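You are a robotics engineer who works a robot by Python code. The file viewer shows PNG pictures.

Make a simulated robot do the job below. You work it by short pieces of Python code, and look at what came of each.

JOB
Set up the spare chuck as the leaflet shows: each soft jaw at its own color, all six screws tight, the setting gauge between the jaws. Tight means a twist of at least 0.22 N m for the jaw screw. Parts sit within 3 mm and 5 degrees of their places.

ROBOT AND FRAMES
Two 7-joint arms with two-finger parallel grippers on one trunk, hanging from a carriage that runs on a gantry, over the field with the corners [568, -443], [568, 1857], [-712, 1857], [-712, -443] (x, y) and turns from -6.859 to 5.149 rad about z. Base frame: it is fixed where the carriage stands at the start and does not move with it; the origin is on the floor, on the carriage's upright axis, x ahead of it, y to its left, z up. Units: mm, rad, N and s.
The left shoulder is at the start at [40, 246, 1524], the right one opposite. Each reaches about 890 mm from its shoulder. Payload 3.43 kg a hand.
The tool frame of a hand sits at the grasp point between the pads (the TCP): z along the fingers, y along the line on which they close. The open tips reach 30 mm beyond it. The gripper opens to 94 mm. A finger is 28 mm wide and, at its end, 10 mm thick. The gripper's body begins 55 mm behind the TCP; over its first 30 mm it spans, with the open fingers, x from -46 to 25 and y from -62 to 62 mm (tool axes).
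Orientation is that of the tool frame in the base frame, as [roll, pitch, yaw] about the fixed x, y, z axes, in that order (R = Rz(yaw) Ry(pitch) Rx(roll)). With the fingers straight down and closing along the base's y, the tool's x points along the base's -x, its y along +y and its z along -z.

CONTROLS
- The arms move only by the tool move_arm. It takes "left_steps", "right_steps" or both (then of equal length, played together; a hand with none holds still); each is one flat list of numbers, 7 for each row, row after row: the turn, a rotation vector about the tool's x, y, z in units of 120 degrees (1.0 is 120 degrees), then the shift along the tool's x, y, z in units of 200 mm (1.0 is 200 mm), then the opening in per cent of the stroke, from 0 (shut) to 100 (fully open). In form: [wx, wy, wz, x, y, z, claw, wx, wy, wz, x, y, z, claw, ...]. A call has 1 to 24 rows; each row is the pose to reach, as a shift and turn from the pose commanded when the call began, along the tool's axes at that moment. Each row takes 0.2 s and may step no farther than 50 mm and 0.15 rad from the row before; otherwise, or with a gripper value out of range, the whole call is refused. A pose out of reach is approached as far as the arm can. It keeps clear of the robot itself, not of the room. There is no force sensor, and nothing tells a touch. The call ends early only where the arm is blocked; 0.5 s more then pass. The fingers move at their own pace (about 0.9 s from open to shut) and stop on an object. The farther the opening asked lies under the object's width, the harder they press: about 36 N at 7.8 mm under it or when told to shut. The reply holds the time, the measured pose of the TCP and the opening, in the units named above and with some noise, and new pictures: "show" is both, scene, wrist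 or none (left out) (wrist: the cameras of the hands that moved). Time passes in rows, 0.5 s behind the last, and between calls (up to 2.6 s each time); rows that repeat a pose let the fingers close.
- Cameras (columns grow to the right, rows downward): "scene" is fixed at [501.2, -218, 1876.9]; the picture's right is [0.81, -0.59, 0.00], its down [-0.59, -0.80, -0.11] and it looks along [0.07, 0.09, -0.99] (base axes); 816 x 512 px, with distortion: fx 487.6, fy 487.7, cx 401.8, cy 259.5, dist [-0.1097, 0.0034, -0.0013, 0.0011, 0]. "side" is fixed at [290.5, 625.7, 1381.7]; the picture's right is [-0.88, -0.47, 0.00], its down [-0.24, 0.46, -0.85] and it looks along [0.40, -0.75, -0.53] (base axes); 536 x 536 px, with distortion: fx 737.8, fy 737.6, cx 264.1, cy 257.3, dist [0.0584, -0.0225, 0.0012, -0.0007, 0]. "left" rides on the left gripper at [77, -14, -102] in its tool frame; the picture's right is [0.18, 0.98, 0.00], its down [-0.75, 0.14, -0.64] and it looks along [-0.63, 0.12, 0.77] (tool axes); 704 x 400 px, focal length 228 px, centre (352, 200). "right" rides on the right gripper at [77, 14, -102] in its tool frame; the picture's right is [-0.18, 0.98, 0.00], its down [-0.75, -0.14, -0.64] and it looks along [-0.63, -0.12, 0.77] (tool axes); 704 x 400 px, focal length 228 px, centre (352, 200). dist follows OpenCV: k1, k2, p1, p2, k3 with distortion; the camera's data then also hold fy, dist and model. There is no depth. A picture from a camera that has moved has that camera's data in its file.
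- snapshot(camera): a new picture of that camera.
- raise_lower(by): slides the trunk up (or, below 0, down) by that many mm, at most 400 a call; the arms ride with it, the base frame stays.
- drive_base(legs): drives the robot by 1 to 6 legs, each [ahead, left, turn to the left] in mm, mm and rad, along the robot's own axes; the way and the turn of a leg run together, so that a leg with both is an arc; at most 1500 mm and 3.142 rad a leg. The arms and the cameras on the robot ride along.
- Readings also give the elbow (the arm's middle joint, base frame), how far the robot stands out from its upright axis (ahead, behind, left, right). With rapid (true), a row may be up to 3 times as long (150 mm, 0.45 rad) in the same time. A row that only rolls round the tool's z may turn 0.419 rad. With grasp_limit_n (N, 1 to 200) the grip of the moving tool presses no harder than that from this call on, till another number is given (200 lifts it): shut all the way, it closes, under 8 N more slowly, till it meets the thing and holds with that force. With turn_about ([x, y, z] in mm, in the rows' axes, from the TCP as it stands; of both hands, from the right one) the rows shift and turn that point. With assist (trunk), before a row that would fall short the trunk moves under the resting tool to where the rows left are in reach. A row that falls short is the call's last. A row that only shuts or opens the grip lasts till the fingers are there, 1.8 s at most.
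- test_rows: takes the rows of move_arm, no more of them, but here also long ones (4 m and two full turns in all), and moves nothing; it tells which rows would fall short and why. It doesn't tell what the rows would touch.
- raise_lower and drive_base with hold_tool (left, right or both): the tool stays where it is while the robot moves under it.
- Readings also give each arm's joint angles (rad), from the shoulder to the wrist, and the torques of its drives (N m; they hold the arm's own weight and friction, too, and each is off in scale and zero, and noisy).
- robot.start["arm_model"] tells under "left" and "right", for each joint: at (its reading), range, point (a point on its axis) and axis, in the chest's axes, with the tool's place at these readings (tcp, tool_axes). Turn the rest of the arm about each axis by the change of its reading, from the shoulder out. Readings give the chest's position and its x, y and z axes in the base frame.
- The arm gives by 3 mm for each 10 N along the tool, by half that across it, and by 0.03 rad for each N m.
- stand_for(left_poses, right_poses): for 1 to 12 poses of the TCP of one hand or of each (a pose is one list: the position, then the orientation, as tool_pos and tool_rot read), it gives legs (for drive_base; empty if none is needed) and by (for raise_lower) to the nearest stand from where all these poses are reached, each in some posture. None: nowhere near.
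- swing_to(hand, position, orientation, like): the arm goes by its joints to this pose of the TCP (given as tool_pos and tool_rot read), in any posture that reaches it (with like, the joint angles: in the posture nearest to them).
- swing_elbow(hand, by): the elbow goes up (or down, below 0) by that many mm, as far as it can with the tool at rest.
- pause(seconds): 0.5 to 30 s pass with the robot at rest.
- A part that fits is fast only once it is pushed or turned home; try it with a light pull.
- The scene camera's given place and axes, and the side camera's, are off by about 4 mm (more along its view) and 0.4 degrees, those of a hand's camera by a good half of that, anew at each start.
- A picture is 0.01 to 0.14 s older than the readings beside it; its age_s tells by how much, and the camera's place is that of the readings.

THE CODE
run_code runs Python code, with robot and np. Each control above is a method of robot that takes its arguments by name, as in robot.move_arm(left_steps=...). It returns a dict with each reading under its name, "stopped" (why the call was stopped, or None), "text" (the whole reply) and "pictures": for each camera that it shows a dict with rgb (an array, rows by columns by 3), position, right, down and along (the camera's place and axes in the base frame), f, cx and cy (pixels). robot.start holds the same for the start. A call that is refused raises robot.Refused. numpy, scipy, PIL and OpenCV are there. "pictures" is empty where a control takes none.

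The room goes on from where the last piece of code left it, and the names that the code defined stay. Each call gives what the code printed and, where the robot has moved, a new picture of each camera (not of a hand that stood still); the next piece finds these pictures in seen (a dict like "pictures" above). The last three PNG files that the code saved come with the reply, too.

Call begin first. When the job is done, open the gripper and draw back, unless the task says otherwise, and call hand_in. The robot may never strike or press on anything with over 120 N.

Request:
begin()

```text
The code runs in /workdir/runs/start0.
t: 0.0
left_tool_pos: [557.1, 98.6, 1104.1]
left_tool_rot: [3.141, 0.001, 3.141]
left_gripper_width: 93.8
left_joint angles: [0.457, -0.115, -0.284, 1.353, 0.101, -1.824, 0.206]
left_joint torques: [17.95, -2.68, -0.08, 9.56, -0.18, -0.17, -0.04]
left_elbow: [215.9, 197.2, 1235.9]
right_tool_pos: [398.6, -326.6, 1169.5]
right_tool_rot: [3.141, 0.002, 3.141]
right_gripper_width: 93.9
right_joint angles: [1.264, 1.114, -1.478, 2.002, -1.459, -0.199, 2.443]
right_joint torques: [16.97, 2.64, 8.52, 2.99, -0.23, 0.32, -0.04]
right_elbow: [210.7, -536.1, 1471.3]
trunk travel left (down, up): [-677.0, 104.0]
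robot x, y, heading: [1.2, 0.5, 0.0]
stands out: [604.0, 94.0, 310.0, 609.0]
chest position: [0.1, 0.8, 1523.5]
chest axes: [[1.0, 0.0, 0.0], [0.0, 1.0, 0.0], [0.0, 0.0, 1.0]]
at 0 s; pictures: scene, right, left, side
```

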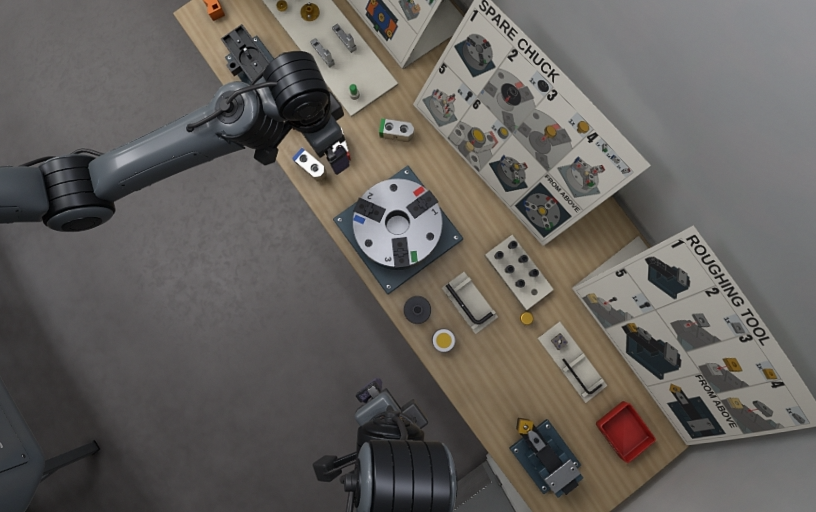

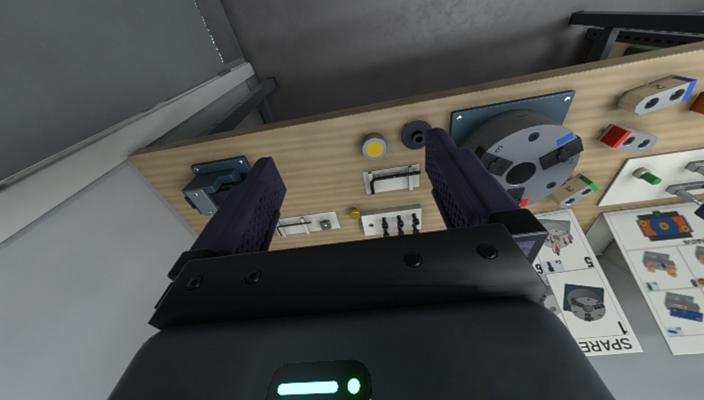

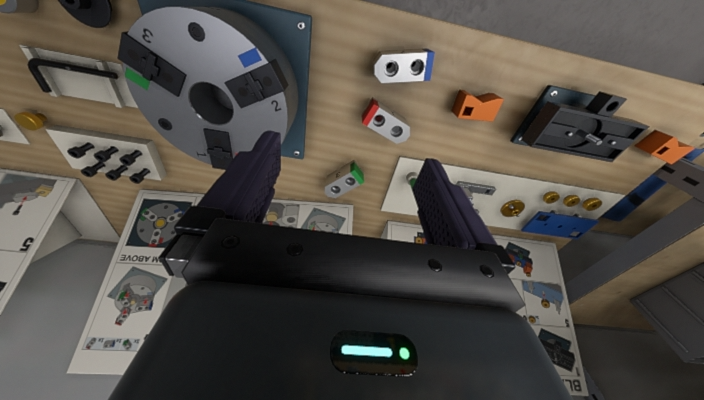

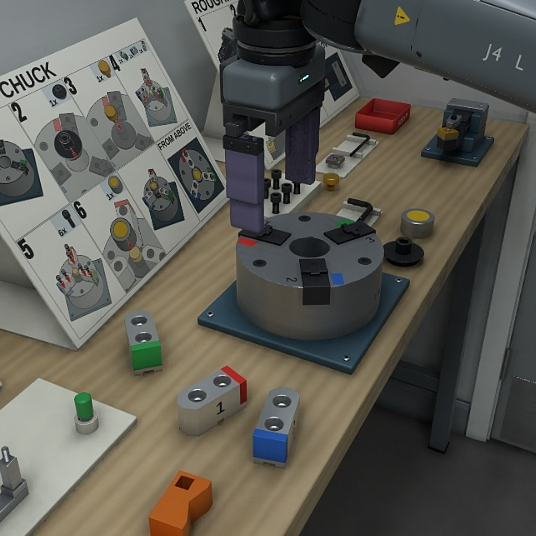

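```python
from PIL import Image
import cv2, json
S=robot.start
print(S.keys())
for k,p in S['pictures'].items():
    print(k,{a:(b if a!='rgb' else b.shape) for a,b in p.items()})
print(S['arm_model'])
def crop(p,box,scale,name):
    im=Image.fromarray(p['rgb'] if isinstance(p,dict) else p).crop(box)
    im=im.resize((int(im.width*scale),int(im.height*scale)),Image.LANCZOS); im.save(name); return im
crop(S['pictures']['scene'],(405,0,665,250),4.5,'a.png')
crop(S['pictures']['side'],(0,10,240,350),3.5,'b.png')
crop(S['pictures']['scene'],(280,100,620,410),3.5,'c.png')
```

```text
dict_keys(['stopped', 'text', 't', 'left_tool_pos', 'left_tool_rot', 'left_gripper_width', 'left_joint angles', 'left_joint torques', 'left_elbow', 'right_tool_pos', 'right_tool_rot', 'right_gripper_width', 'right_joint angles', 'right_joint torques', 'right_elbow', 'trunk travel left (down, up)', 'robot x, y, heading', 'stands out', 'chest position', 'chest axes', 'pictures', 'arm_model'])
scene {'position': array([ 501.2, -218. , 1876.9]), 'right': array([ 0.8058, -0.5922,  0.    ]), 'down': array([-0.5884, -0.8007, -0.1125]), 'along': array([ 0.0666,  0.0906, -0.9937]), 'f': 487.6, 'cx': 401.8, 'cy': 259.5, 'fy': 487.7, 'dist': array([-0.1097,  0.0034, -0.0013,  0.0011,  0.    ]), 'model': 'radial', 'age_s': 0.087, 'rgb': (512, 816, 3)}
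right {'position': array([ 321.3, -311.1, 1272.2]), 'right': array([ 1.846e-01,  9.828e-01, -5.000e-04]), 'down': array([ 0.7537, -0.1412,  0.6418]), 'along': array([ 0.6307, -0.1189, -0.7669]), 'f': 228.5, 'cx': 352.0, 'cy': 200.0, 'age_s': 0.088, 'rgb': (400, 704, 3)}
left {'position': array([ 480.4,   83.3, 1206.1]), 'right': array([-0.1857,  0.9826,  0.0011]), 'down': array([0.753 , 0.1417, 0.6426]), 'along': array([ 0.6312,  0.1202, -0.7662]), 'f': 228.5, 'cx': 352.0, 'cy': 200.0, 'age_s': 0.092, 'rgb': (400, 704, 3)}
side {'position': array([ 290.5,  625.7, 1381.7]), 'right': array([-0.8845, -0.4666,  0.    ]), 'down': array([-0.245 ,  0.4643, -0.8511]), 'along': array([ 0.3971, -0.7528, -0.525 ]), 'f': 737.8, 'cx': 264.1, 'cy': 257.3, 'fy': 737.6, 'dist': array([ 0.0584, -0.0225,  0.0012, -0.0007,  0.    ]), 'model': 'radial', 'age_s': 0.069, 'rgb': (536, 536, 3)}
{'left': {'at': [0.45797, -0.11432, -0.28379, 1.35246, 0.1021, -1.82422, 0.20543], 'range': [[-1.15192, 2.96706], [-0.40143, 2.56563], [-2.56563, 2.56563], [0.03491, 2.51327], [-1.46608, 1.46608], [-2.00713, 2.00713], [-3.00197, 3.00197]], 'point': [[40.0, 173.2, 0.0], [40.0, 246.2, 0.0], [84.6, 234.6, -90.5], [215.3, 198.8, -287.7], [483.9, 113.4, -247.4], [558.0, 98.0, -227.8], [558.0, 98.0, -282.8]], 'axis': [[0.0, -1.0, 0.0], [0.8969, 0.0, 0.4422], [-0.4393, 0.1141, 0.8911], [-0.2995, -0.9538, -0.0255], [-0.2453, 0.0511, 0.9681], [-0.204, -0.979, 0.0], [0.0001, 0.0, 1.0]], 'slides': [False, False, False, False, False, False, False], 'tcp': [558.0, 98.0, -417.8], 'tool_axes': [[-1.0, 0.0, 0.0001], [0.0, 1.0, 0.0], [-0.0001, 0.0, -1.0]]}, 'right': {'at': [1.26344, 1.11265, -1.47742, 2.00207, -1.45997, -0.19844, 2.44329], 'range': [[-1.15192, 2.96706], [-0.40143, 2.56563], [-2.56563, 2.56563], [0.03491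, 2.51327], [-1.46608, 1.46608], [-2.00713, 2.00713], [-3.00197, 3.00197]], 'point': [[40.0, -173.2, 0.0], [40.0, -246.2, 0.0], [82.8, -337.3, -13.6], [210.3, -536.3, -51.0], [410.0, -336.7, -87.9], [398.2, -326.8, -164.6], [398.2, -326.8, -219.6]], 'axis': [[0.0, -1.0, 0.0], [-0.3025, 0.0, -0.9531], [0.4216, -0.8969, -0.1338], [0.2215, -0.0412, 0.9743], [0.7505, -0.6307, -0.1973], [0.6433, 0.7656, -0.0003], [-0.0003, -0.0002, -1.0]], 'slides': [False, False, False, False, False, False, False], 'tcp': [398.1, -326.8, -354.6], 'tool_axes': [[-1.0, 0.0006, 0.0003], [0.0006, 1.0, -0.0002], [-0.0003, -0.0002, -1.0]]}}
at 0 s; pictures: a.png, b.png, c.png
```

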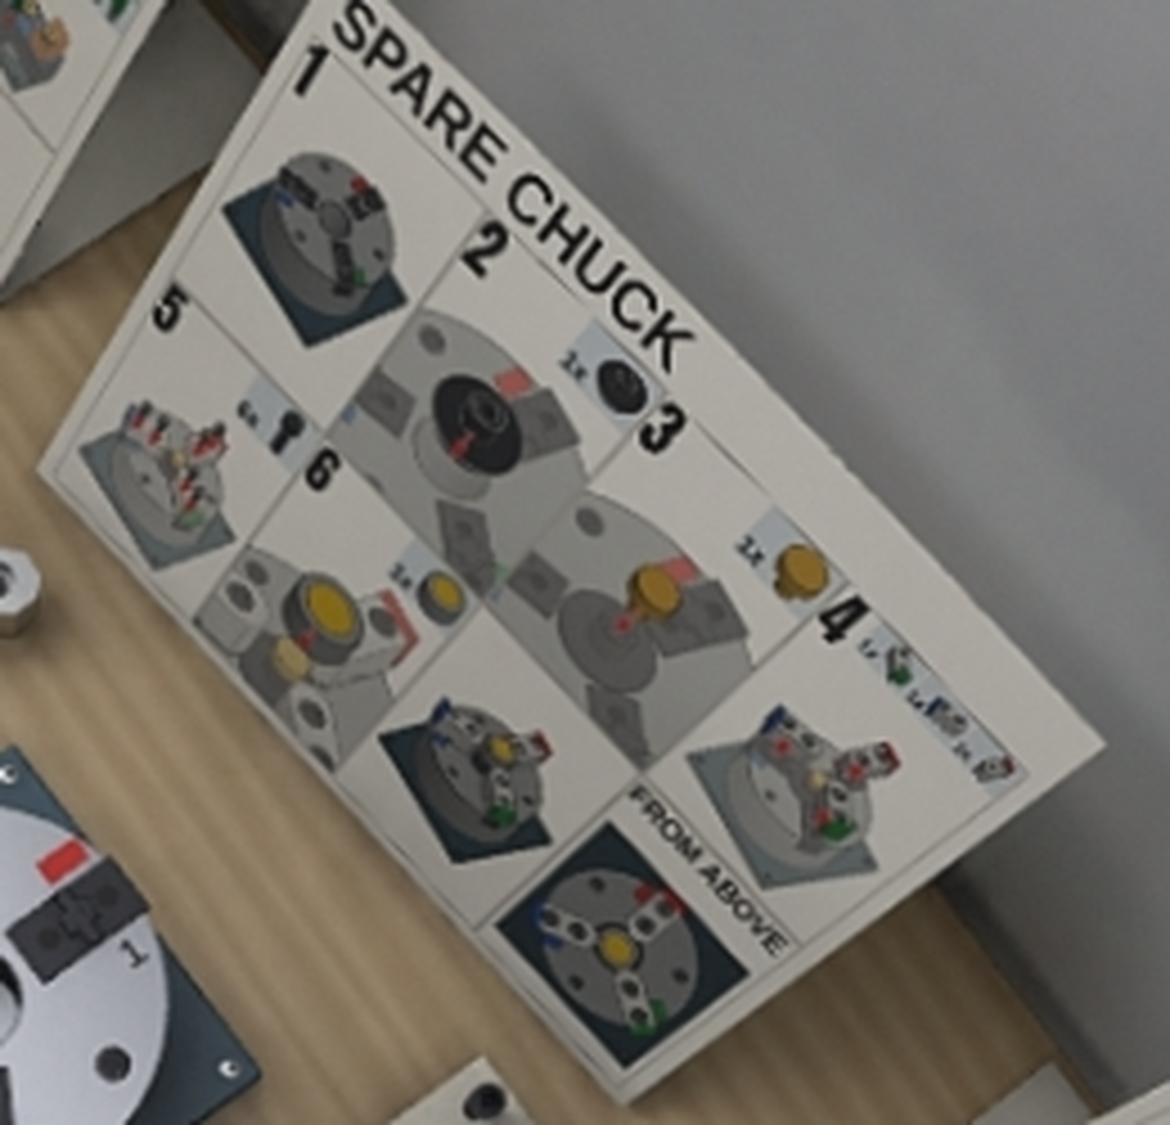

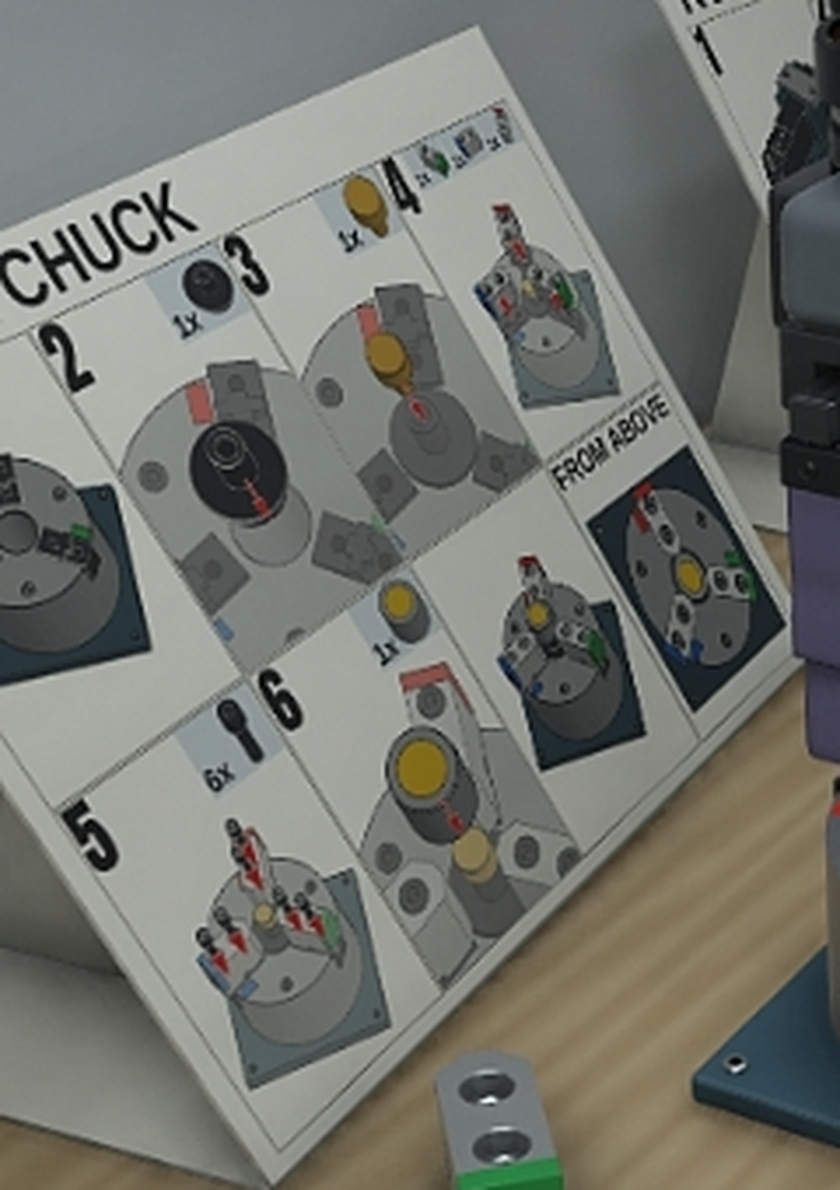

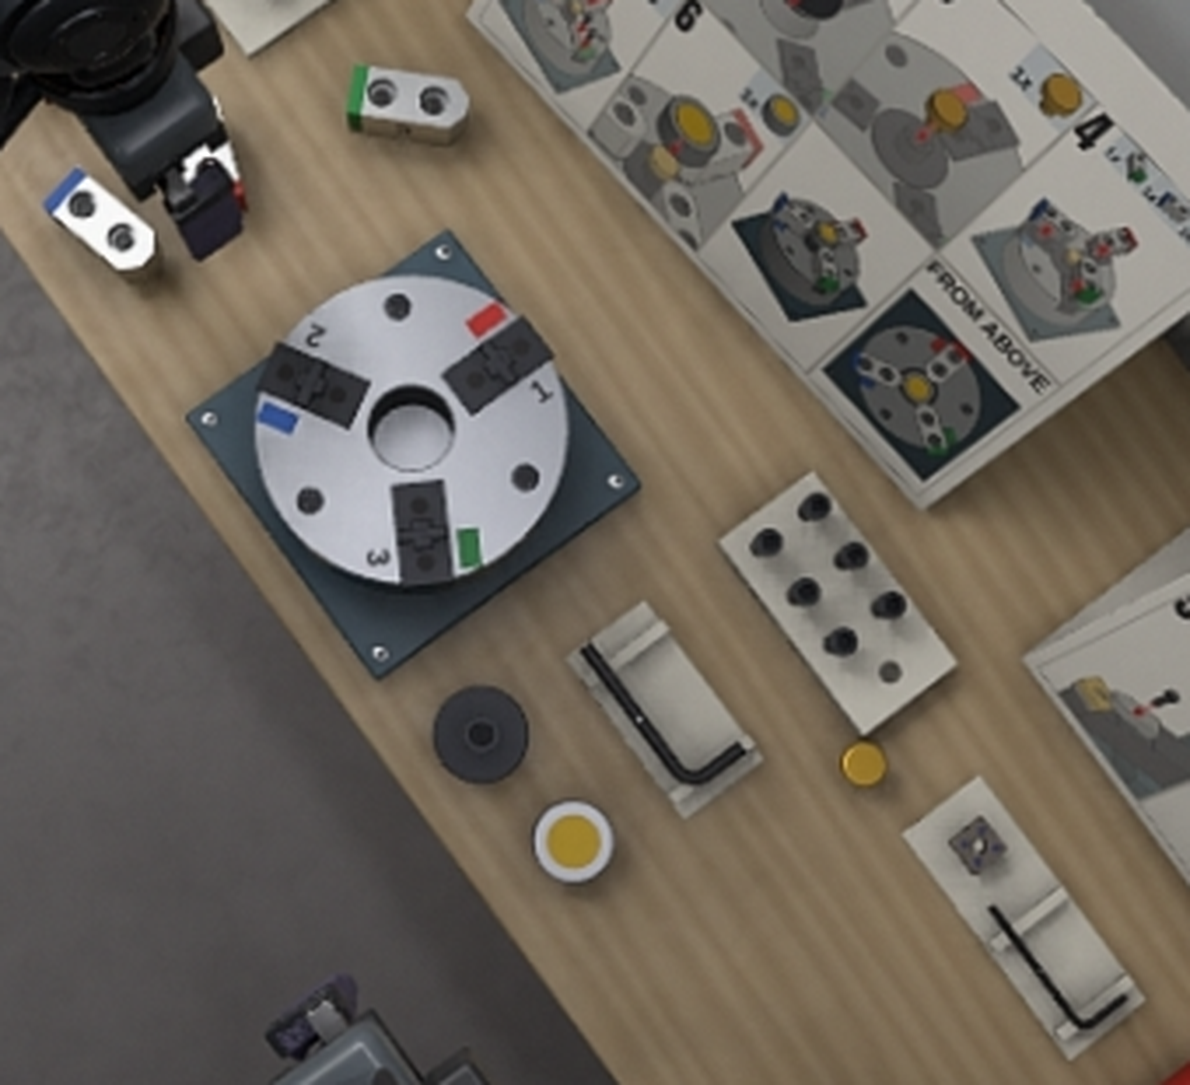

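```python
from scipy.spatial.transform import Rotation as Rot
from scipy.optimize import least_squares
np.set_printoptions(precision=2,suppress=True,linewidth=160)
def Kof(p): return np.array([[p['f'],0,p['cx']],[0,p.get('fy',p['f']),p['cy']],[0,0,1.]])
def Cof(p):
    M=np.array([p['right'],p['down'],p['along']],float)
    u,s,vt=np.linalg.svd(M); return u@vt
def ray(p,uv):
    uv=np.array(uv,float).reshape(1,1,2)
    d=np.array(p['dist'],float) if 'dist' in p else np.zeros(5)
    n=cv2.undistortPointsIter(uv,Kof(p),d,None,None,(3,50,1e-9)).ravel()
    v=Cof(p).T@np.array([n[0],n[1],1.]); return np.array(p['position'],float),v/np.linalg.norm(v)
def proj(p,X):
    X=np.atleast_2d(np.array(X,float))
    d=np.array(p['dist'],float) if 'dist' in p else np.zeros(5)
    Xc=(X-p['position'])@Cof(p).T
    uv,_=cv2.projectPoints(Xc,np.zeros(3),np.zeros(3),Kof(p),d)
    return uv.reshape(-1,2).squeeze()
def onz(p,uv,z):
    o,v=ray(p,uv); return o+v*(z-o[2])/v[2]
def tri(obs):
    A=np.zeros((3,3));b=np.zeros(3)
    for p,uv in obs:
        o,v=ray(p,uv); M=np.eye(3)-np.outer(v,v); A+=M;b+=M@o
    X=np.linalg.solve(A,b)
    return X,[np.round(proj(p,X)-uv,1) for p,uv in obs]
P0=S['pictures']
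def c2(x,y): return (280+(x+.5)/3.5-.5,100+(y+.5)/3.5-.5)
print('plate screw A',tri([(P0['scene'],c2(208,418)),(P0['side'],(347,357)),(P0['left'],(301,25)),(P0['right'],(568,99))]))
print('plate screw B',tri([(P0['scene'],c2(444,251)),(P0['side'],(210,313)),(P0['left'],(297,153))]))
print('bore',tri([(P0['scene'],c2(412,427)),(P0['side'],(309,246)),(P0['left'],(211,102)),(P0['right'],(522,174))]))
print('gauge',tri([(P0['scene'],c2(573,841)),(P0['side'],(418,216)),(P0['right'],(374,149))]))
print('stud',tri([(P0['scene'],c2(864,764)),(P0['side'],(331,177)),(P0['right'],(354,213))]))
print('disc',tri([(P0['scene'],c2(481,734)),(P0['side'],(404,241))]))
print('blue',tri([(P0['scene'],c2(82,204)),(P0['side'],(277,420)),(P0['left'],(417,67))]))
print('leaf tr',tri([(P0['scene'],(650,165)),(P0['side'],(137,18))]))
print('leaf bl',tri([(P0['scene'],(413.5,104)),(P0['side'],(78,348))]))
crop(P0['side'],(100,150,460,490),3.3,'b.png')
```

```text
plate screw A (array([507.3 ,  25.35, 863.43]), [array([-3. ,  0.5]), array([-2.3, -0. ]), array([-1.2,  0.5]), array([-2.4,  1.8])])
plate screw B (array([685.46,  23.26, 858.83]), [array([-2.1,  1.1]), array([-2.9,  1.5]), array([-2.4,  1.5])])
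bore (array([595.59, -62.55, 933.55]), [array([-3.7,  0.2]), array([-1.6,  0.4]), array([-1.8,  3.6]), array([-2.7,  0.1])])
gauge (array([ 535.1 , -309.44,  870.87]), [array([-1.7,  0.9]), array([-1.8,  0.3]), array([-0.7,  1.1])])
stud (array([ 700.88, -378.05,  866.21]), [array([-1.4,  1.5]), array([-1.5,  1. ]), array([-0.2,  1.3])])
disc (array([ 529.7 , -228.7 ,  873.35]), [array([-1. ,  1.2]), array([-2.4, -0.3])])
blue (array([521.56, 169.89, 887.75]), [array([-2.3,  1.4]), array([-4.1, -0.5]), array([-2.2,  1.5])])
leaf tr (array([ 976.36, -267.66, 1110.89]), [array([-1.2,  2.3]), array([-2.7, -1.3])])
leaf bl (array([792.43, 137.7 , 851.15]), [array([-0.8,  1.8]), array([-3.7, -1.2])])
at 0 s; pictures: b.png
```

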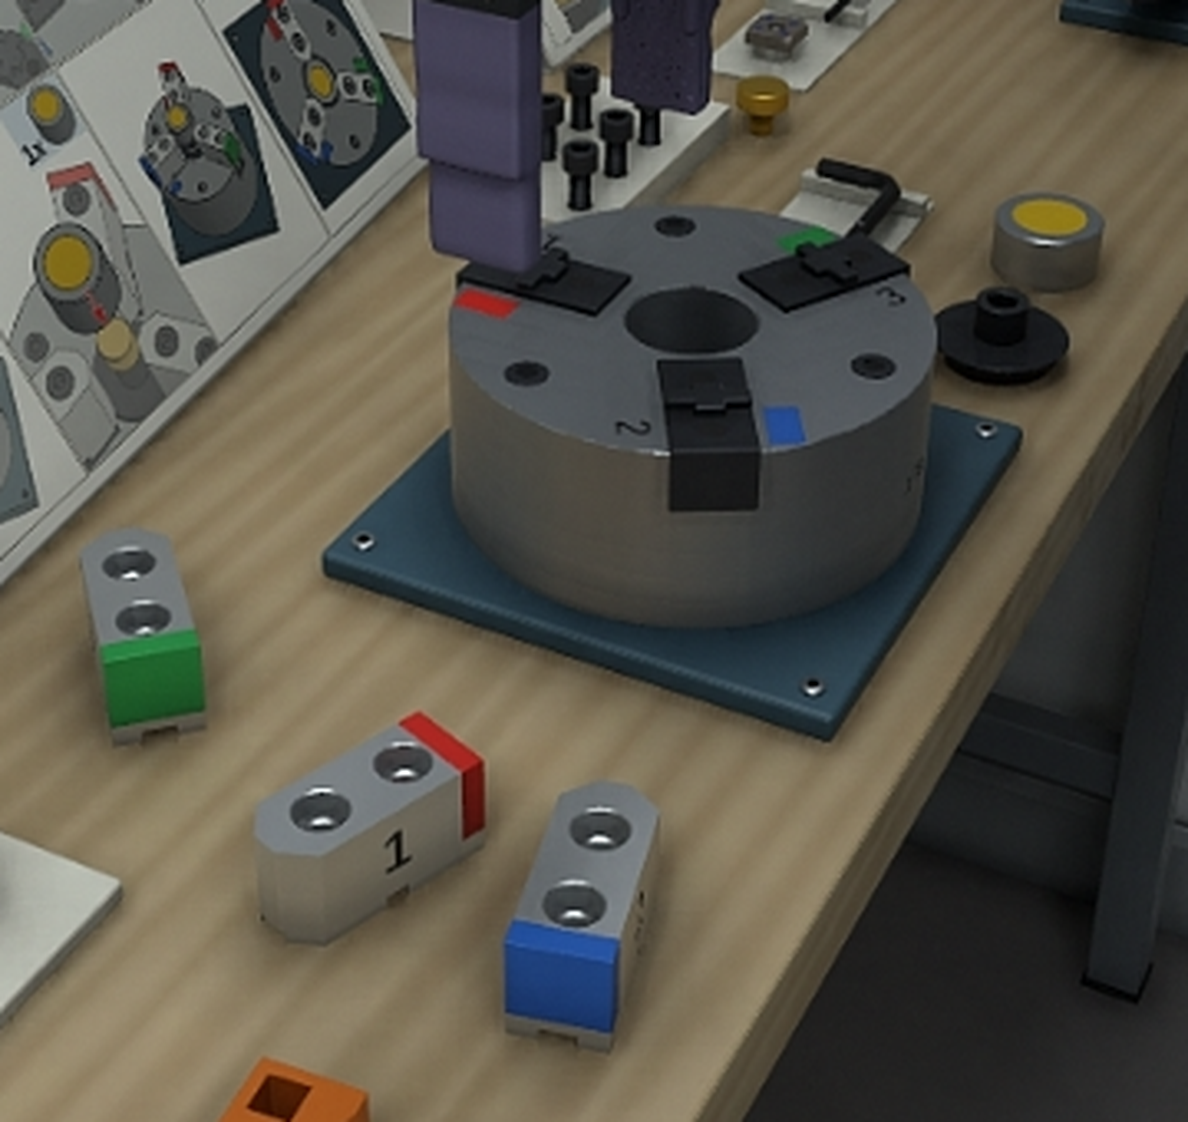

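```python
D0=np.diag([-1.,1,-1])
def Rz(a): return Rot.from_rotvec([0,0,np.radians(a)]).as_matrix()
def Ry(a): return Rot.from_rotvec([0,np.radians(a),0]).as_matrix()
def Rx(a): return Rot.from_rotvec([np.radians(a),0,0]).as_matrix()
def Rd(yaw=0,tilt=0):
    # tilt>0: fingers point forward (away from the camera side)
    return Rz(yaw)@Ry(-tilt)@D0
def rpy(R): return Rot.from_matrix(R).as_euler('xyz')
def meas(r,h): return np.array(r[h+'_tool_pos'],float),Rot.from_euler('xyz',r[h+'_tool_rot']).as_matrix()
CMD={h:list(meas(S,h))+[100.] for h in ('left','right')}
for h in CMD: CMD[h][1]=D0.copy()
LAST=[S]; LOG=[]
def rows_for(h,ways,step=40,rstep=0.13):
    p0,R0,g0=CMD[h]; rows=[]; p,R,g=p0,R0,g0
    for (p1,R1,g1) in ways:
        p1=np.array(p1,float); rv=Rot.from_matrix(R.T@R1).as_rotvec()
        n=max(1,int(np.ceil(max(np.linalg.norm(p1-p)/step,np.linalg.norm(rv)/rstep)-1e-9)))
        for i in range(1,n+1):
            rows.append((p+(p1-p)*i/n,R@Rot.from_rotvec(rv*i/n).as_matrix(),g1))
        p,R,g=p1,R1,g1
    return rows
def flat(h,rows):
    p0,R0,_=CMD[h]; out=[]
    for p,R,g in rows:
        out+=list(Rot.from_matrix(R0.T@R).as_rotvec()/np.radians(120))+list(R0.T@(p-p0)/200)+[float(g)]
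    return [float(x) for x in out]
def play(h,rows,**kw):
    r=None
    for i in range(0,len(rows),24):
        ch=rows[i:i+24]
        r=robot.move_arm(**{h+'_steps':flat(h,ch)},**kw); LAST[0]=r
        CMD[h]=[np.array(ch[-1][0],float),ch[-1][1],ch[-1][2]]
        LOG.append((h,CMD[h][0].copy(),CMD[h][1].copy(),r))
        if r['stopped']:
            print('STOPPED',r['stopped']); print(r['text'])
            CMD[h][0],CMD[h][1]=meas(r,h); break
    return r
def go(h,p=None,R=None,g=None,step=40,rstep=0.13,hold=0,quiet=False,**kw):
    p=CMD[h][0] if p is None else np.array(p,float); R=CMD[h][1] if R is None else R; g=CMD[h][2] if g is None else g
    rows=rows_for(h,[(p,R,g)],step,rstep); rows+= [rows[-1]]*hold
    r=play(h,rows,**kw)
    if not quiet: st(h,r)
    return r
def st(h,r=None):
    r=r or LAST[0]; p,R=meas(r,h)
    e=Rot.from_matrix(R@CMD[h][1].T).as_rotvec()
    print(h,'t',r['t'],'pos',p,'err',p-CMD[h][0],'rerr(deg)',np.degrees(e),'w',r[h+'_gripper_width'],'q',np.array(r[h+'_joint angles']))
def test(h,ways):
    rows=[(np.array(p,float),R,CMD[h][2]) for p,R in ways]
    r=robot.test_rows(**{h+'_steps':flat(h,rows)}); print(r['text'])
def snap(c):
    r=robot.snapshot(camera=c); p=r['pictures'][c]; p['r']={k:v for k,v in r.items() if k!='pictures'}; return p
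test('left',[([640,0,1140],Rd(0,20)),([780,0,1080],Rd(0,35))])
r=go('left',[640,0,1140],Rd(0,20))
r=go('left',[780,0,1080],Rd(0,35))
print(r['text'])
p=snap('left'); print(p['r'].keys())
crop(p,(100,0,600,260),2.6,'a.png')
```

```text
left hand would fall short: row 2 (row 2: the arm is stretched; short by 45.0 mm and 0.087 rad; the last pose is in reach with the trunk moved by -100.0 mm; with assist the robot looks for a place from which the rows are in reach)
left t 1.3 pos [ 641.7   -0.3 1141.1] err [ 1.7 -0.3  1.1] rerr(deg) [ 0.3  -0.11  0.26] w 93.8 q [ 0.64 -0.18 -0.51  1.12  0.17 -1.47  0.37]
left t 3.0 pos [ 742.1   -1.7 1098.3] err [-37.9  -1.7  18.3] rerr(deg) [0.12 3.95 0.11] w 93.8 q [ 1.07 -0.32 -0.5   0.18 -0.   -0.79  0.58]
t: 3.0
left_tool_pos: [742.1, -1.7, 1098.3]
left_tool_rot: [3.139, 0.542, -3.141]
left_gripper_width: 93.8
left_joint angles: [1.075, -0.318, -0.497, 0.178, -0.003, -0.791, 0.585]
left_joint torques: [24.04, -2.48, 0.59, 9.24, 0.42, 0.19, -0.08]
left_elbow: [331.0, 125.3, 1394.1]
left hand out of reach, approached as far as the arm can: row 4 (row 4: the arm is stretched; short by 42.0 mm and 0.07 rad)
right_tool_pos: [398.5, -326.6, 1169.5]
right_tool_rot: [3.141, 0.002, 3.141]
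right_gripper_width: 93.9
right_joint angles: [1.265, 1.114, -1.477, 2.004, -1.463, -0.195, 2.445]
right_joint torques: [16.58, 2.21, 8.63, 2.92, -0.16, 0.3, -0.06]
right_elbow: [210.0, -535.6, 1471.2]
left joints allow a turn about the tool's z of: [3.84, -2.618]
trunk travel left (down, up): [-677.0, 104.0]
robot x, y, heading: [1.2, 0.5, 0.0]
stands out: [769.0, 94.0, 319.0, 609.0]
chest position: [-0.3, -0.0, 1523.8]
chest axes: [[1.0, 0.0, -0.0001], [0.0, 1.0, 0.0], [0.0001, 0.0, 1.0]]
dict_keys(['stopped', 'text', 'taken'])
at 3 s; pictures: scene, left, side, a.png
```

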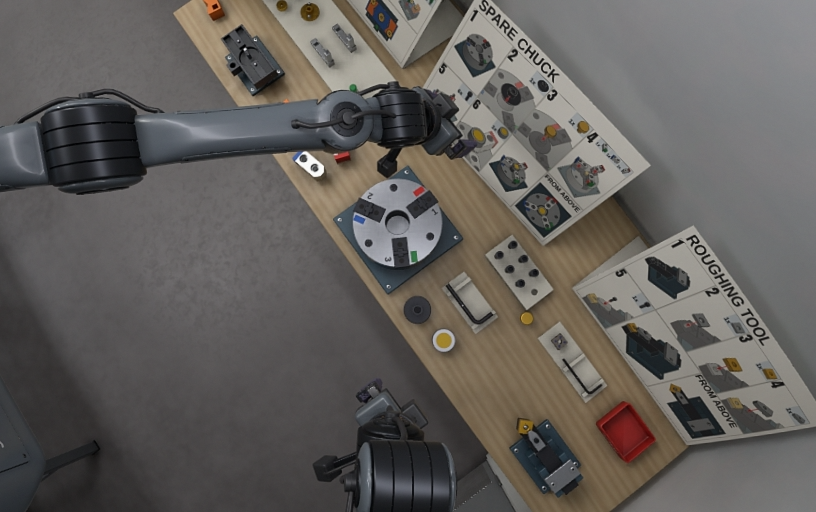

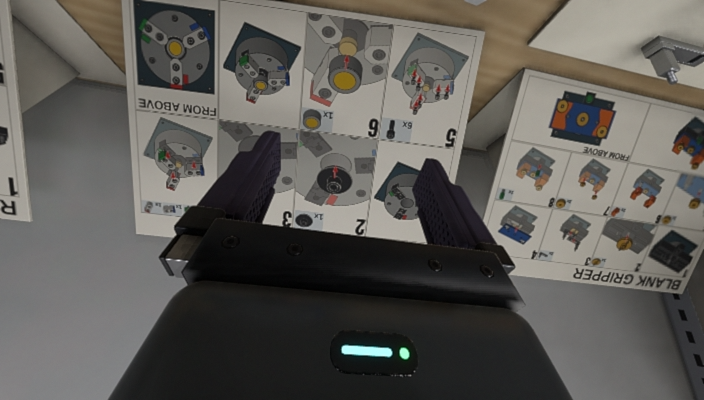

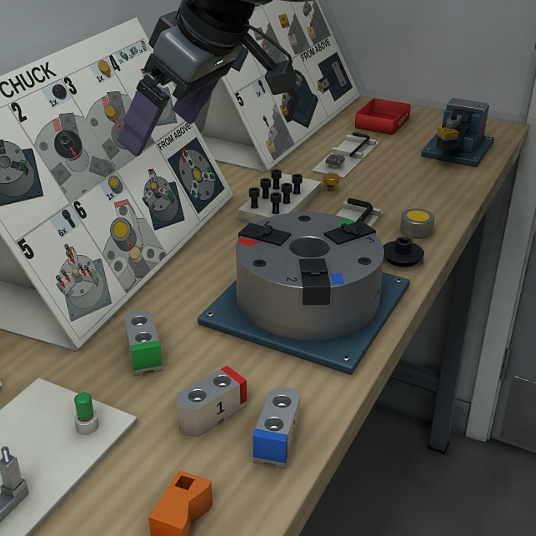

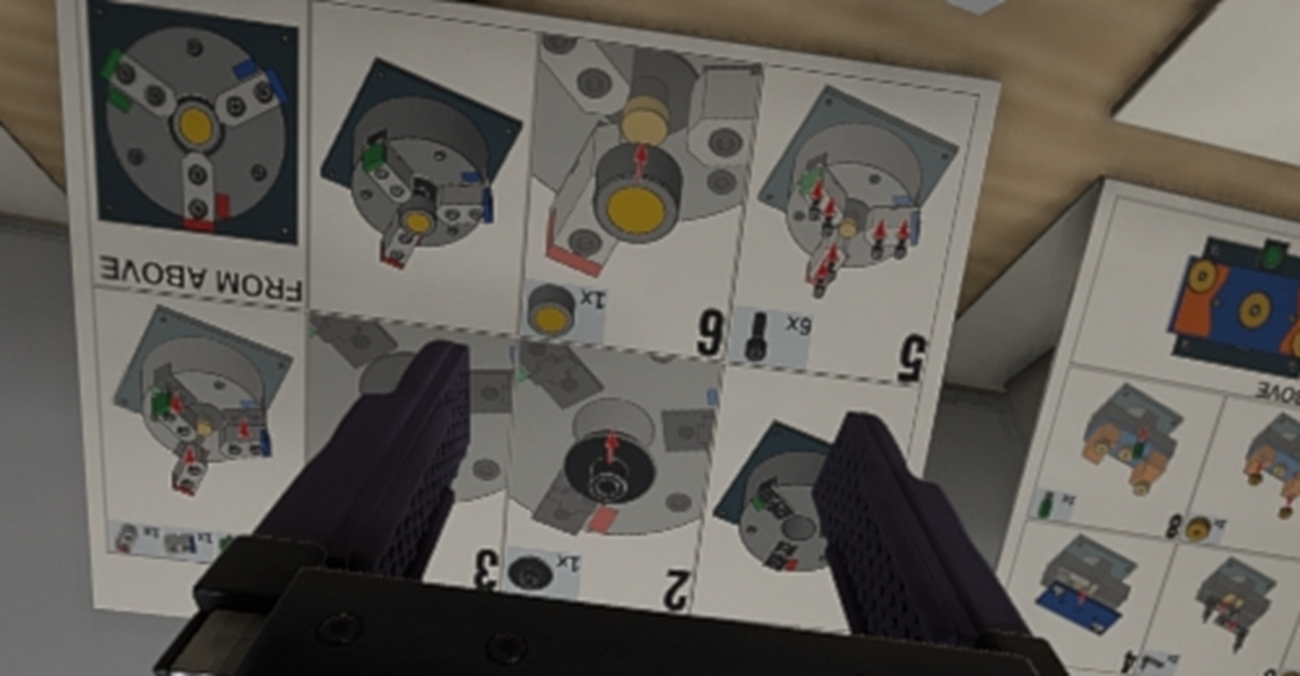

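```python
def sync(h,r=None):
    r=r or LAST[0]; CMD[h][0],CMD[h][1]=meas(r,h)
def play(h,rows,**kw):
    r=None
    for i in range(0,len(rows),24):
        ch=rows[i:i+24]
        r=robot.move_arm(**{h+'_steps':flat(h,ch)},**kw); LAST[0]=r
        CMD[h]=[np.array(ch[-1][0],float),ch[-1][1],ch[-1][2]]
        LOG.append((h,CMD[h][0].copy(),CMD[h][1].copy(),r))
        if r['stopped'] or 'out of reach' in r['text'] or 'short' in r['text']:
            print('STOPPED',r['stopped']); print(r['text'])
            sync(h,r); raise RuntimeError('move stopped')
    return r
sync('left')
r=go('left',[600,80,1140],Rd(0,10))
r=robot.drive_base(legs=[[130,-100,0]]); LAST[0]=r; print(r['text'])
sync('left');sync('right')
test('left',[([810,-60,1130],Rd(0,40))])
```

```text
left t 4.8 pos [ 599.7   82.2 1139.1] err [-0.3  2.2 -0.9] rerr(deg) [-0.26 -0.37 -0.01] w 93.8 q [ 0.52 -0.12 -0.26  1.35 -0.17 -1.71  0.46]
t: 6.5
left_tool_pos: [726.6, -18.7, 1140.8]
left_tool_rot: [-3.141, 0.178, -3.141]
left_gripper_width: 93.8
left_joint angles: [0.517, -0.122, -0.26, 1.347, -0.171, -1.707, 0.456]
left_joint torques: [19.05, -2.95, 0.29, 9.47, -0.04, 0.0, -0.05]
left_elbow: [362.4, 96.7, 1247.2]
right_tool_pos: [524.7, -429.0, 1169.2]
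right_tool_rot: [3.141, 0.002, 3.139]
right_gripper_width: 93.9
right_joint angles: [1.262, 1.112, -1.478, 2.0, -1.457, -0.201, 2.442]
right_joint torques: [17.2, 2.63, 8.54, 3.0, -0.23, 0.31, -0.06]
right_elbow: [337.2, -637.8, 1471.5]
trunk travel left (down, up): [-678.0, 103.0]
robot x, y, heading: [128.9, -97.7, 0.0]
stands out: [635.0, 94.0, 310.0, 608.0]
chest position: [128.2, -100.5, 1523.2]
chest axes: [[1.0, -0.0011, 0.0001], [0.0011, 1.0, 0.0], [-0.0001, 0.0, 1.0]]
every row is in reach
at 7 s; pictures: scene, right, left, side
```

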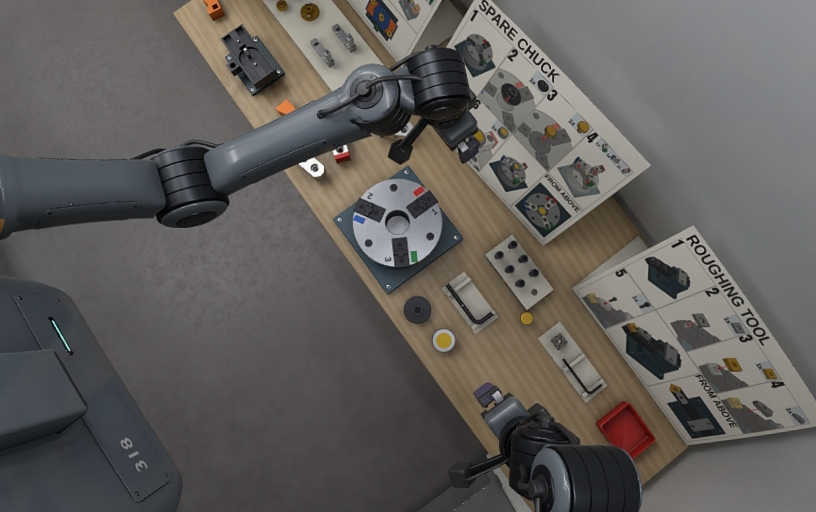

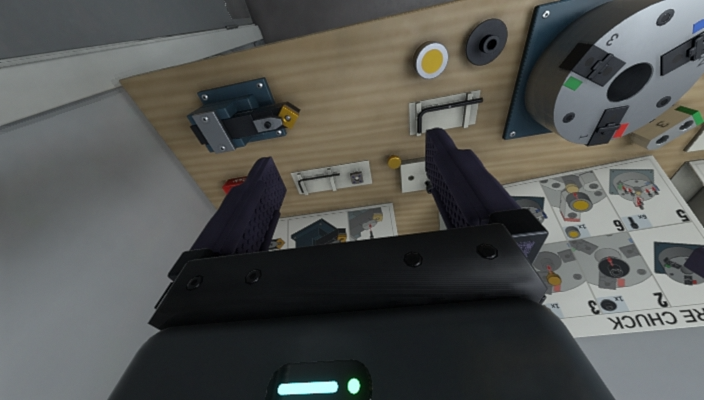

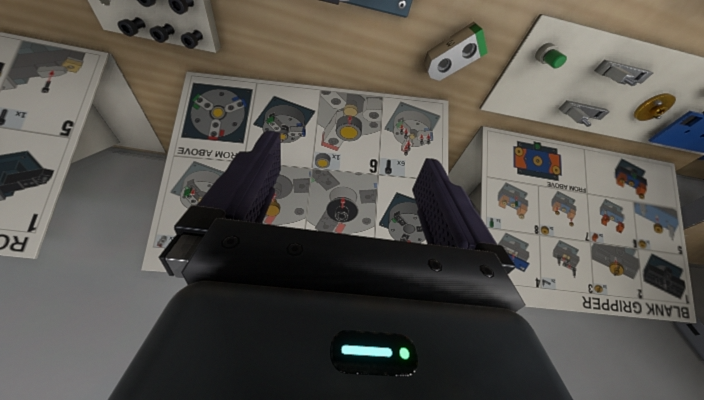

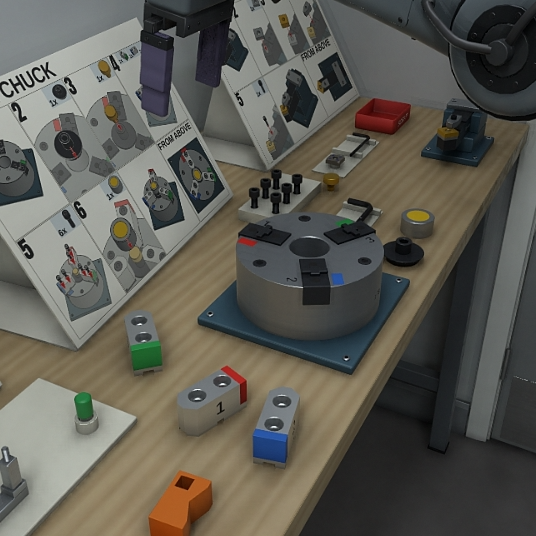

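```python
def snap(c):
    r=robot.snapshot(camera=c); p=r['pictures'][c]; p['r']=LAST[0]; return p
r=go('left',[800,-90,1150],Rd(0,30))
r=go('left',[872,-110,1125],Rd(0,40))
p=snap('left'); 
Image.fromarray(p['rgb']).crop((80,0,620,230)).rotate(180).resize((1620,690),Image.LANCZOS).save('a.png')
r=go('left',[800,-50,1040],Rd(0,35))
p=snap('left'); 
Image.fromarray(p['rgb']).crop((40,0,660,230)).rotate(180).resize((1674,621),Image.LANCZOS).save('b.png')
```

```text
left t 7.6 pos [ 799.8  -90.6 1147.8] err [-0.2 -0.6 -2.2] rerr(deg) [-0.03 -0.14 -0.05] w 93.8 q [ 0.67 -0.09 -0.58  1.14 -0.04 -1.31  0.62]
left t 8.5 pos [ 871.6 -112.  1124. ] err [-0.4 -2.  -1. ] rerr(deg) [-0.07 -0.22 -0.09] w 93.8 q [ 0.88 -0.2  -0.67  0.62  0.06 -0.89  0.65]
left t 9.7 pos [ 804.2  -49.7 1038.4] err [ 4.2  0.3 -1.6] rerr(deg) [-0.26 -0.12 -0.04] w 93.8 q [ 0.6  -0.02 -0.65  0.95  0.04 -0.95  0.62]
at 10 s; pictures: scene, left, side, a.png, b.png
```

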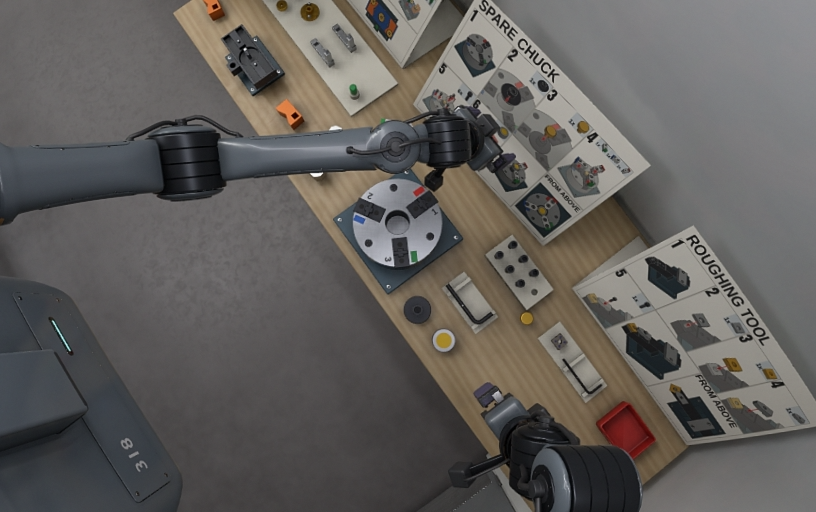

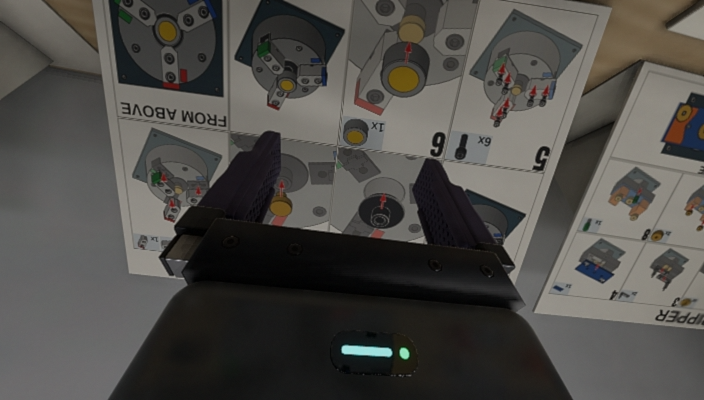

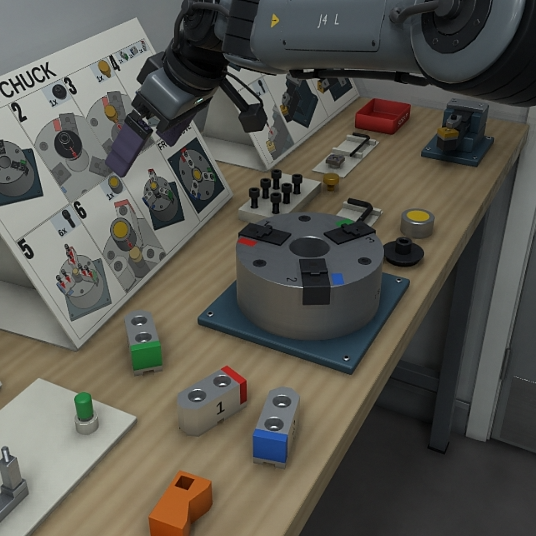

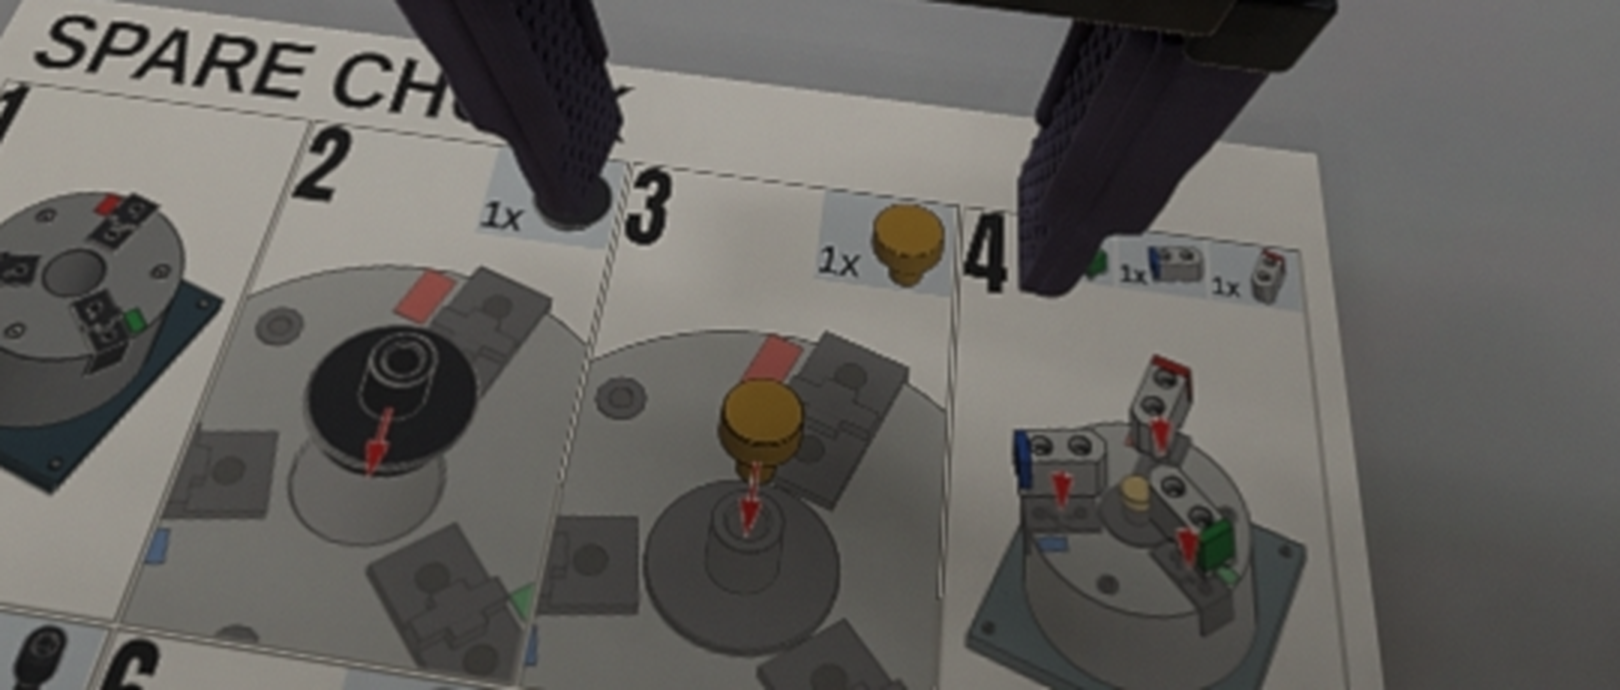

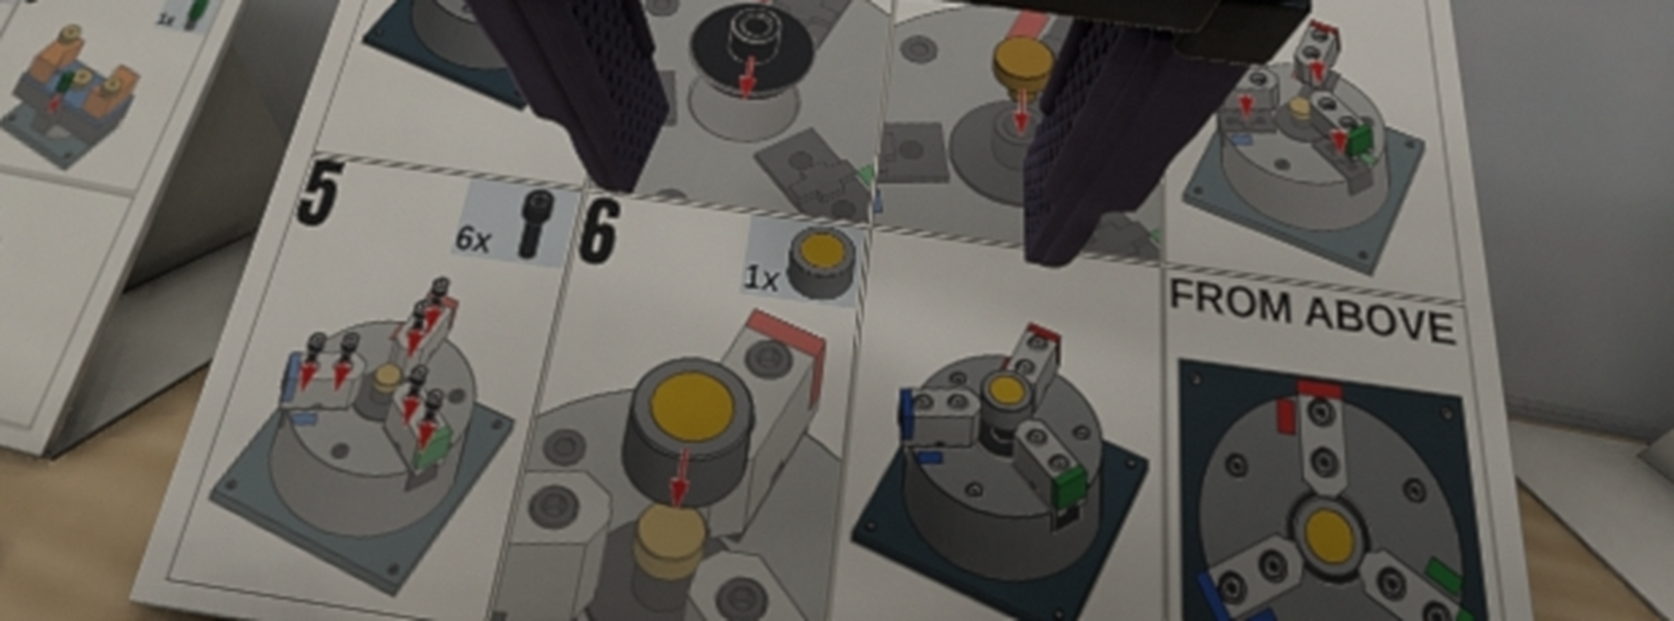

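```python
r=go('left',[720,-50,1090],Rd(0,10))
r=go('left',[595,-62,1030],Rd(0,0))
def settle(h,t=0.5):
    r=robot.pause(seconds=t); LAST[0]=r; return r
for i in range(4):
    r=settle('left'); st('left'); print(r['left_joint torques'], r['chest position'])
CAL=[]
for yaw in [0,50,100,-50,-100,-150]:
    if yaw==-50: go('left',R=Rd(25),rstep=0.14,quiet=True)
    go('left',[595,-62,1020],Rd(yaw),rstep=0.14,quiet=True); settle('left'); st('left')
    p=snap('left'); p['cam']='left'; CAL.append(p)
Image.fromarray(np.vstack([np.hstack([CAL[i]['rgb'][:270],CAL[i+1]['rgb'][:270]]) for i in (0,2,4)])).save('a.png')
print(CAL[-1]['position'],meas(CAL[-1]['r'],'left'))
```

```text
left t 10.9 pos [ 721.8  -49.1 1087.6] err [ 1.8  0.9 -2.4] rerr(deg) [-0.2  -0.14 -0.13] w 93.8 q [ 0.51 -0.13 -0.34  1.22 -0.18 -1.57  0.54]
left t 12.1 pos [ 597.3  -60.4 1028.4] err [ 2.3  1.6 -1.6] rerr(deg) [-0.26 -0.06 -0.09] w 93.8 q [ 0.22 -0.12 -0.39  1.45 -0.17 -1.7   0.56]
left t 12.6 pos [ 597.1  -60.6 1028.3] err [ 2.1  1.4 -1.7] rerr(deg) [-0.32 -0.06 -0.09] w 93.8 q [ 0.22 -0.12 -0.38  1.45 -0.17 -1.7   0.56]
[13.66, -4.13, -0.43, 9.76, -0.16, -0.18, 0.05] [128.5, -100.9, 1523.2]
left t 13.1 pos [ 597.1  -60.5 1028.2] err [ 2.1  1.5 -1.8] rerr(deg) [-0.32 -0.06 -0.09] w 93.8 q [ 0.22 -0.12 -0.38  1.45 -0.17 -1.7   0.56]
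[13.79, -4.22, -0.13, 9.5, -0.14, -0.19, -0.02] [128.5, -100.9, 1523.2]
left t 13.6 pos [ 597.1  -60.5 1028.2] err [ 2.1  1.5 -1.8] rerr(deg) [-0.32 -0.06 -0.09] w 93.8 q [ 0.22 -0.12 -0.38  1.45 -0.17 -1.7   0.56]
[14.19, -4.57, -0.08, 9.66, -0.14, -0.21, -0.03] [128.5, -100.9, 1523.2]
left t 14.1 pos [ 597.1  -60.5 1028.2] err [ 2.1  1.5 -1.8] rerr(deg) [-0.32 -0.06 -0.09] w 93.8 q [ 0.22 -0.12 -0.38  1.45 -0.17 -1.7   0.56]
[13.98, -4.7, -0.63, 9.53, -0.16, -0.21, -0.01] [128.5, -100.9, 1523.2]
left t 15.1 pos [ 595.1  -61.1 1019.5] err [ 0.1  0.9 -0.5] rerr(deg) [-0.32 -0.06 -0.09] w 93.8 q [ 0.22 -0.12 -0.39  1.43 -0.16 -1.67  0.57]
left t 17.4 pos [ 596.7  -64.  1018.3] err [ 1.7 -2.  -1.7] rerr(deg) [-0.34 -0.13 -0.18] w 93.8 q [ 0.23 -0.1  -0.49  1.42  0.25 -1.67  1.12]
left t 19.6 pos [ 596.2  -64.3 1018.9] err [ 1.2 -2.3 -1.1] rerr(deg) [ 0.04 -0.26 -0.33] w 93.8 q [ 0.27 -0.11 -0.59  1.37  0.67 -1.67  1.67]
left t 25.0 pos [ 596.8  -64.4 1019.5] err [ 1.8 -2.4 -0.5] rerr(deg) [ 0.1  -0.03  0.18] w 93.8 q [ 0.25 -0.14 -0.29  1.38 -0.61 -1.67  0.06]
left t 27.2 pos [ 595.9  -62.9 1018.8] err [ 0.9 -0.9 -1.2] rerr(deg) [-0.06 -0.32 -0.24] w 93.8 q [ 0.3  -0.16 -0.22  1.3  -1.   -1.67 -0.49]
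left t 29.7 pos [ 595.9  -62.6 1018.7] err [ 0.9 -0.6 -1.3] rerr(deg) [ 0.03 -0.12  0.08] w 93.8 q [ 0.36 -0.17 -0.18  1.22 -1.26 -1.67 -1.13]
[ 654.9  -13.1 1120.2] (array([ 595.9,  -62.6, 1018.7]), array([[ 0.87,  0.5 ,  0.  ],
       [ 0.5 , -0.87,  0.  ],
       [ 0.  ,  0.  , -1.  ]]))
at 30 s; pictures: scene, left, side, a.png
```

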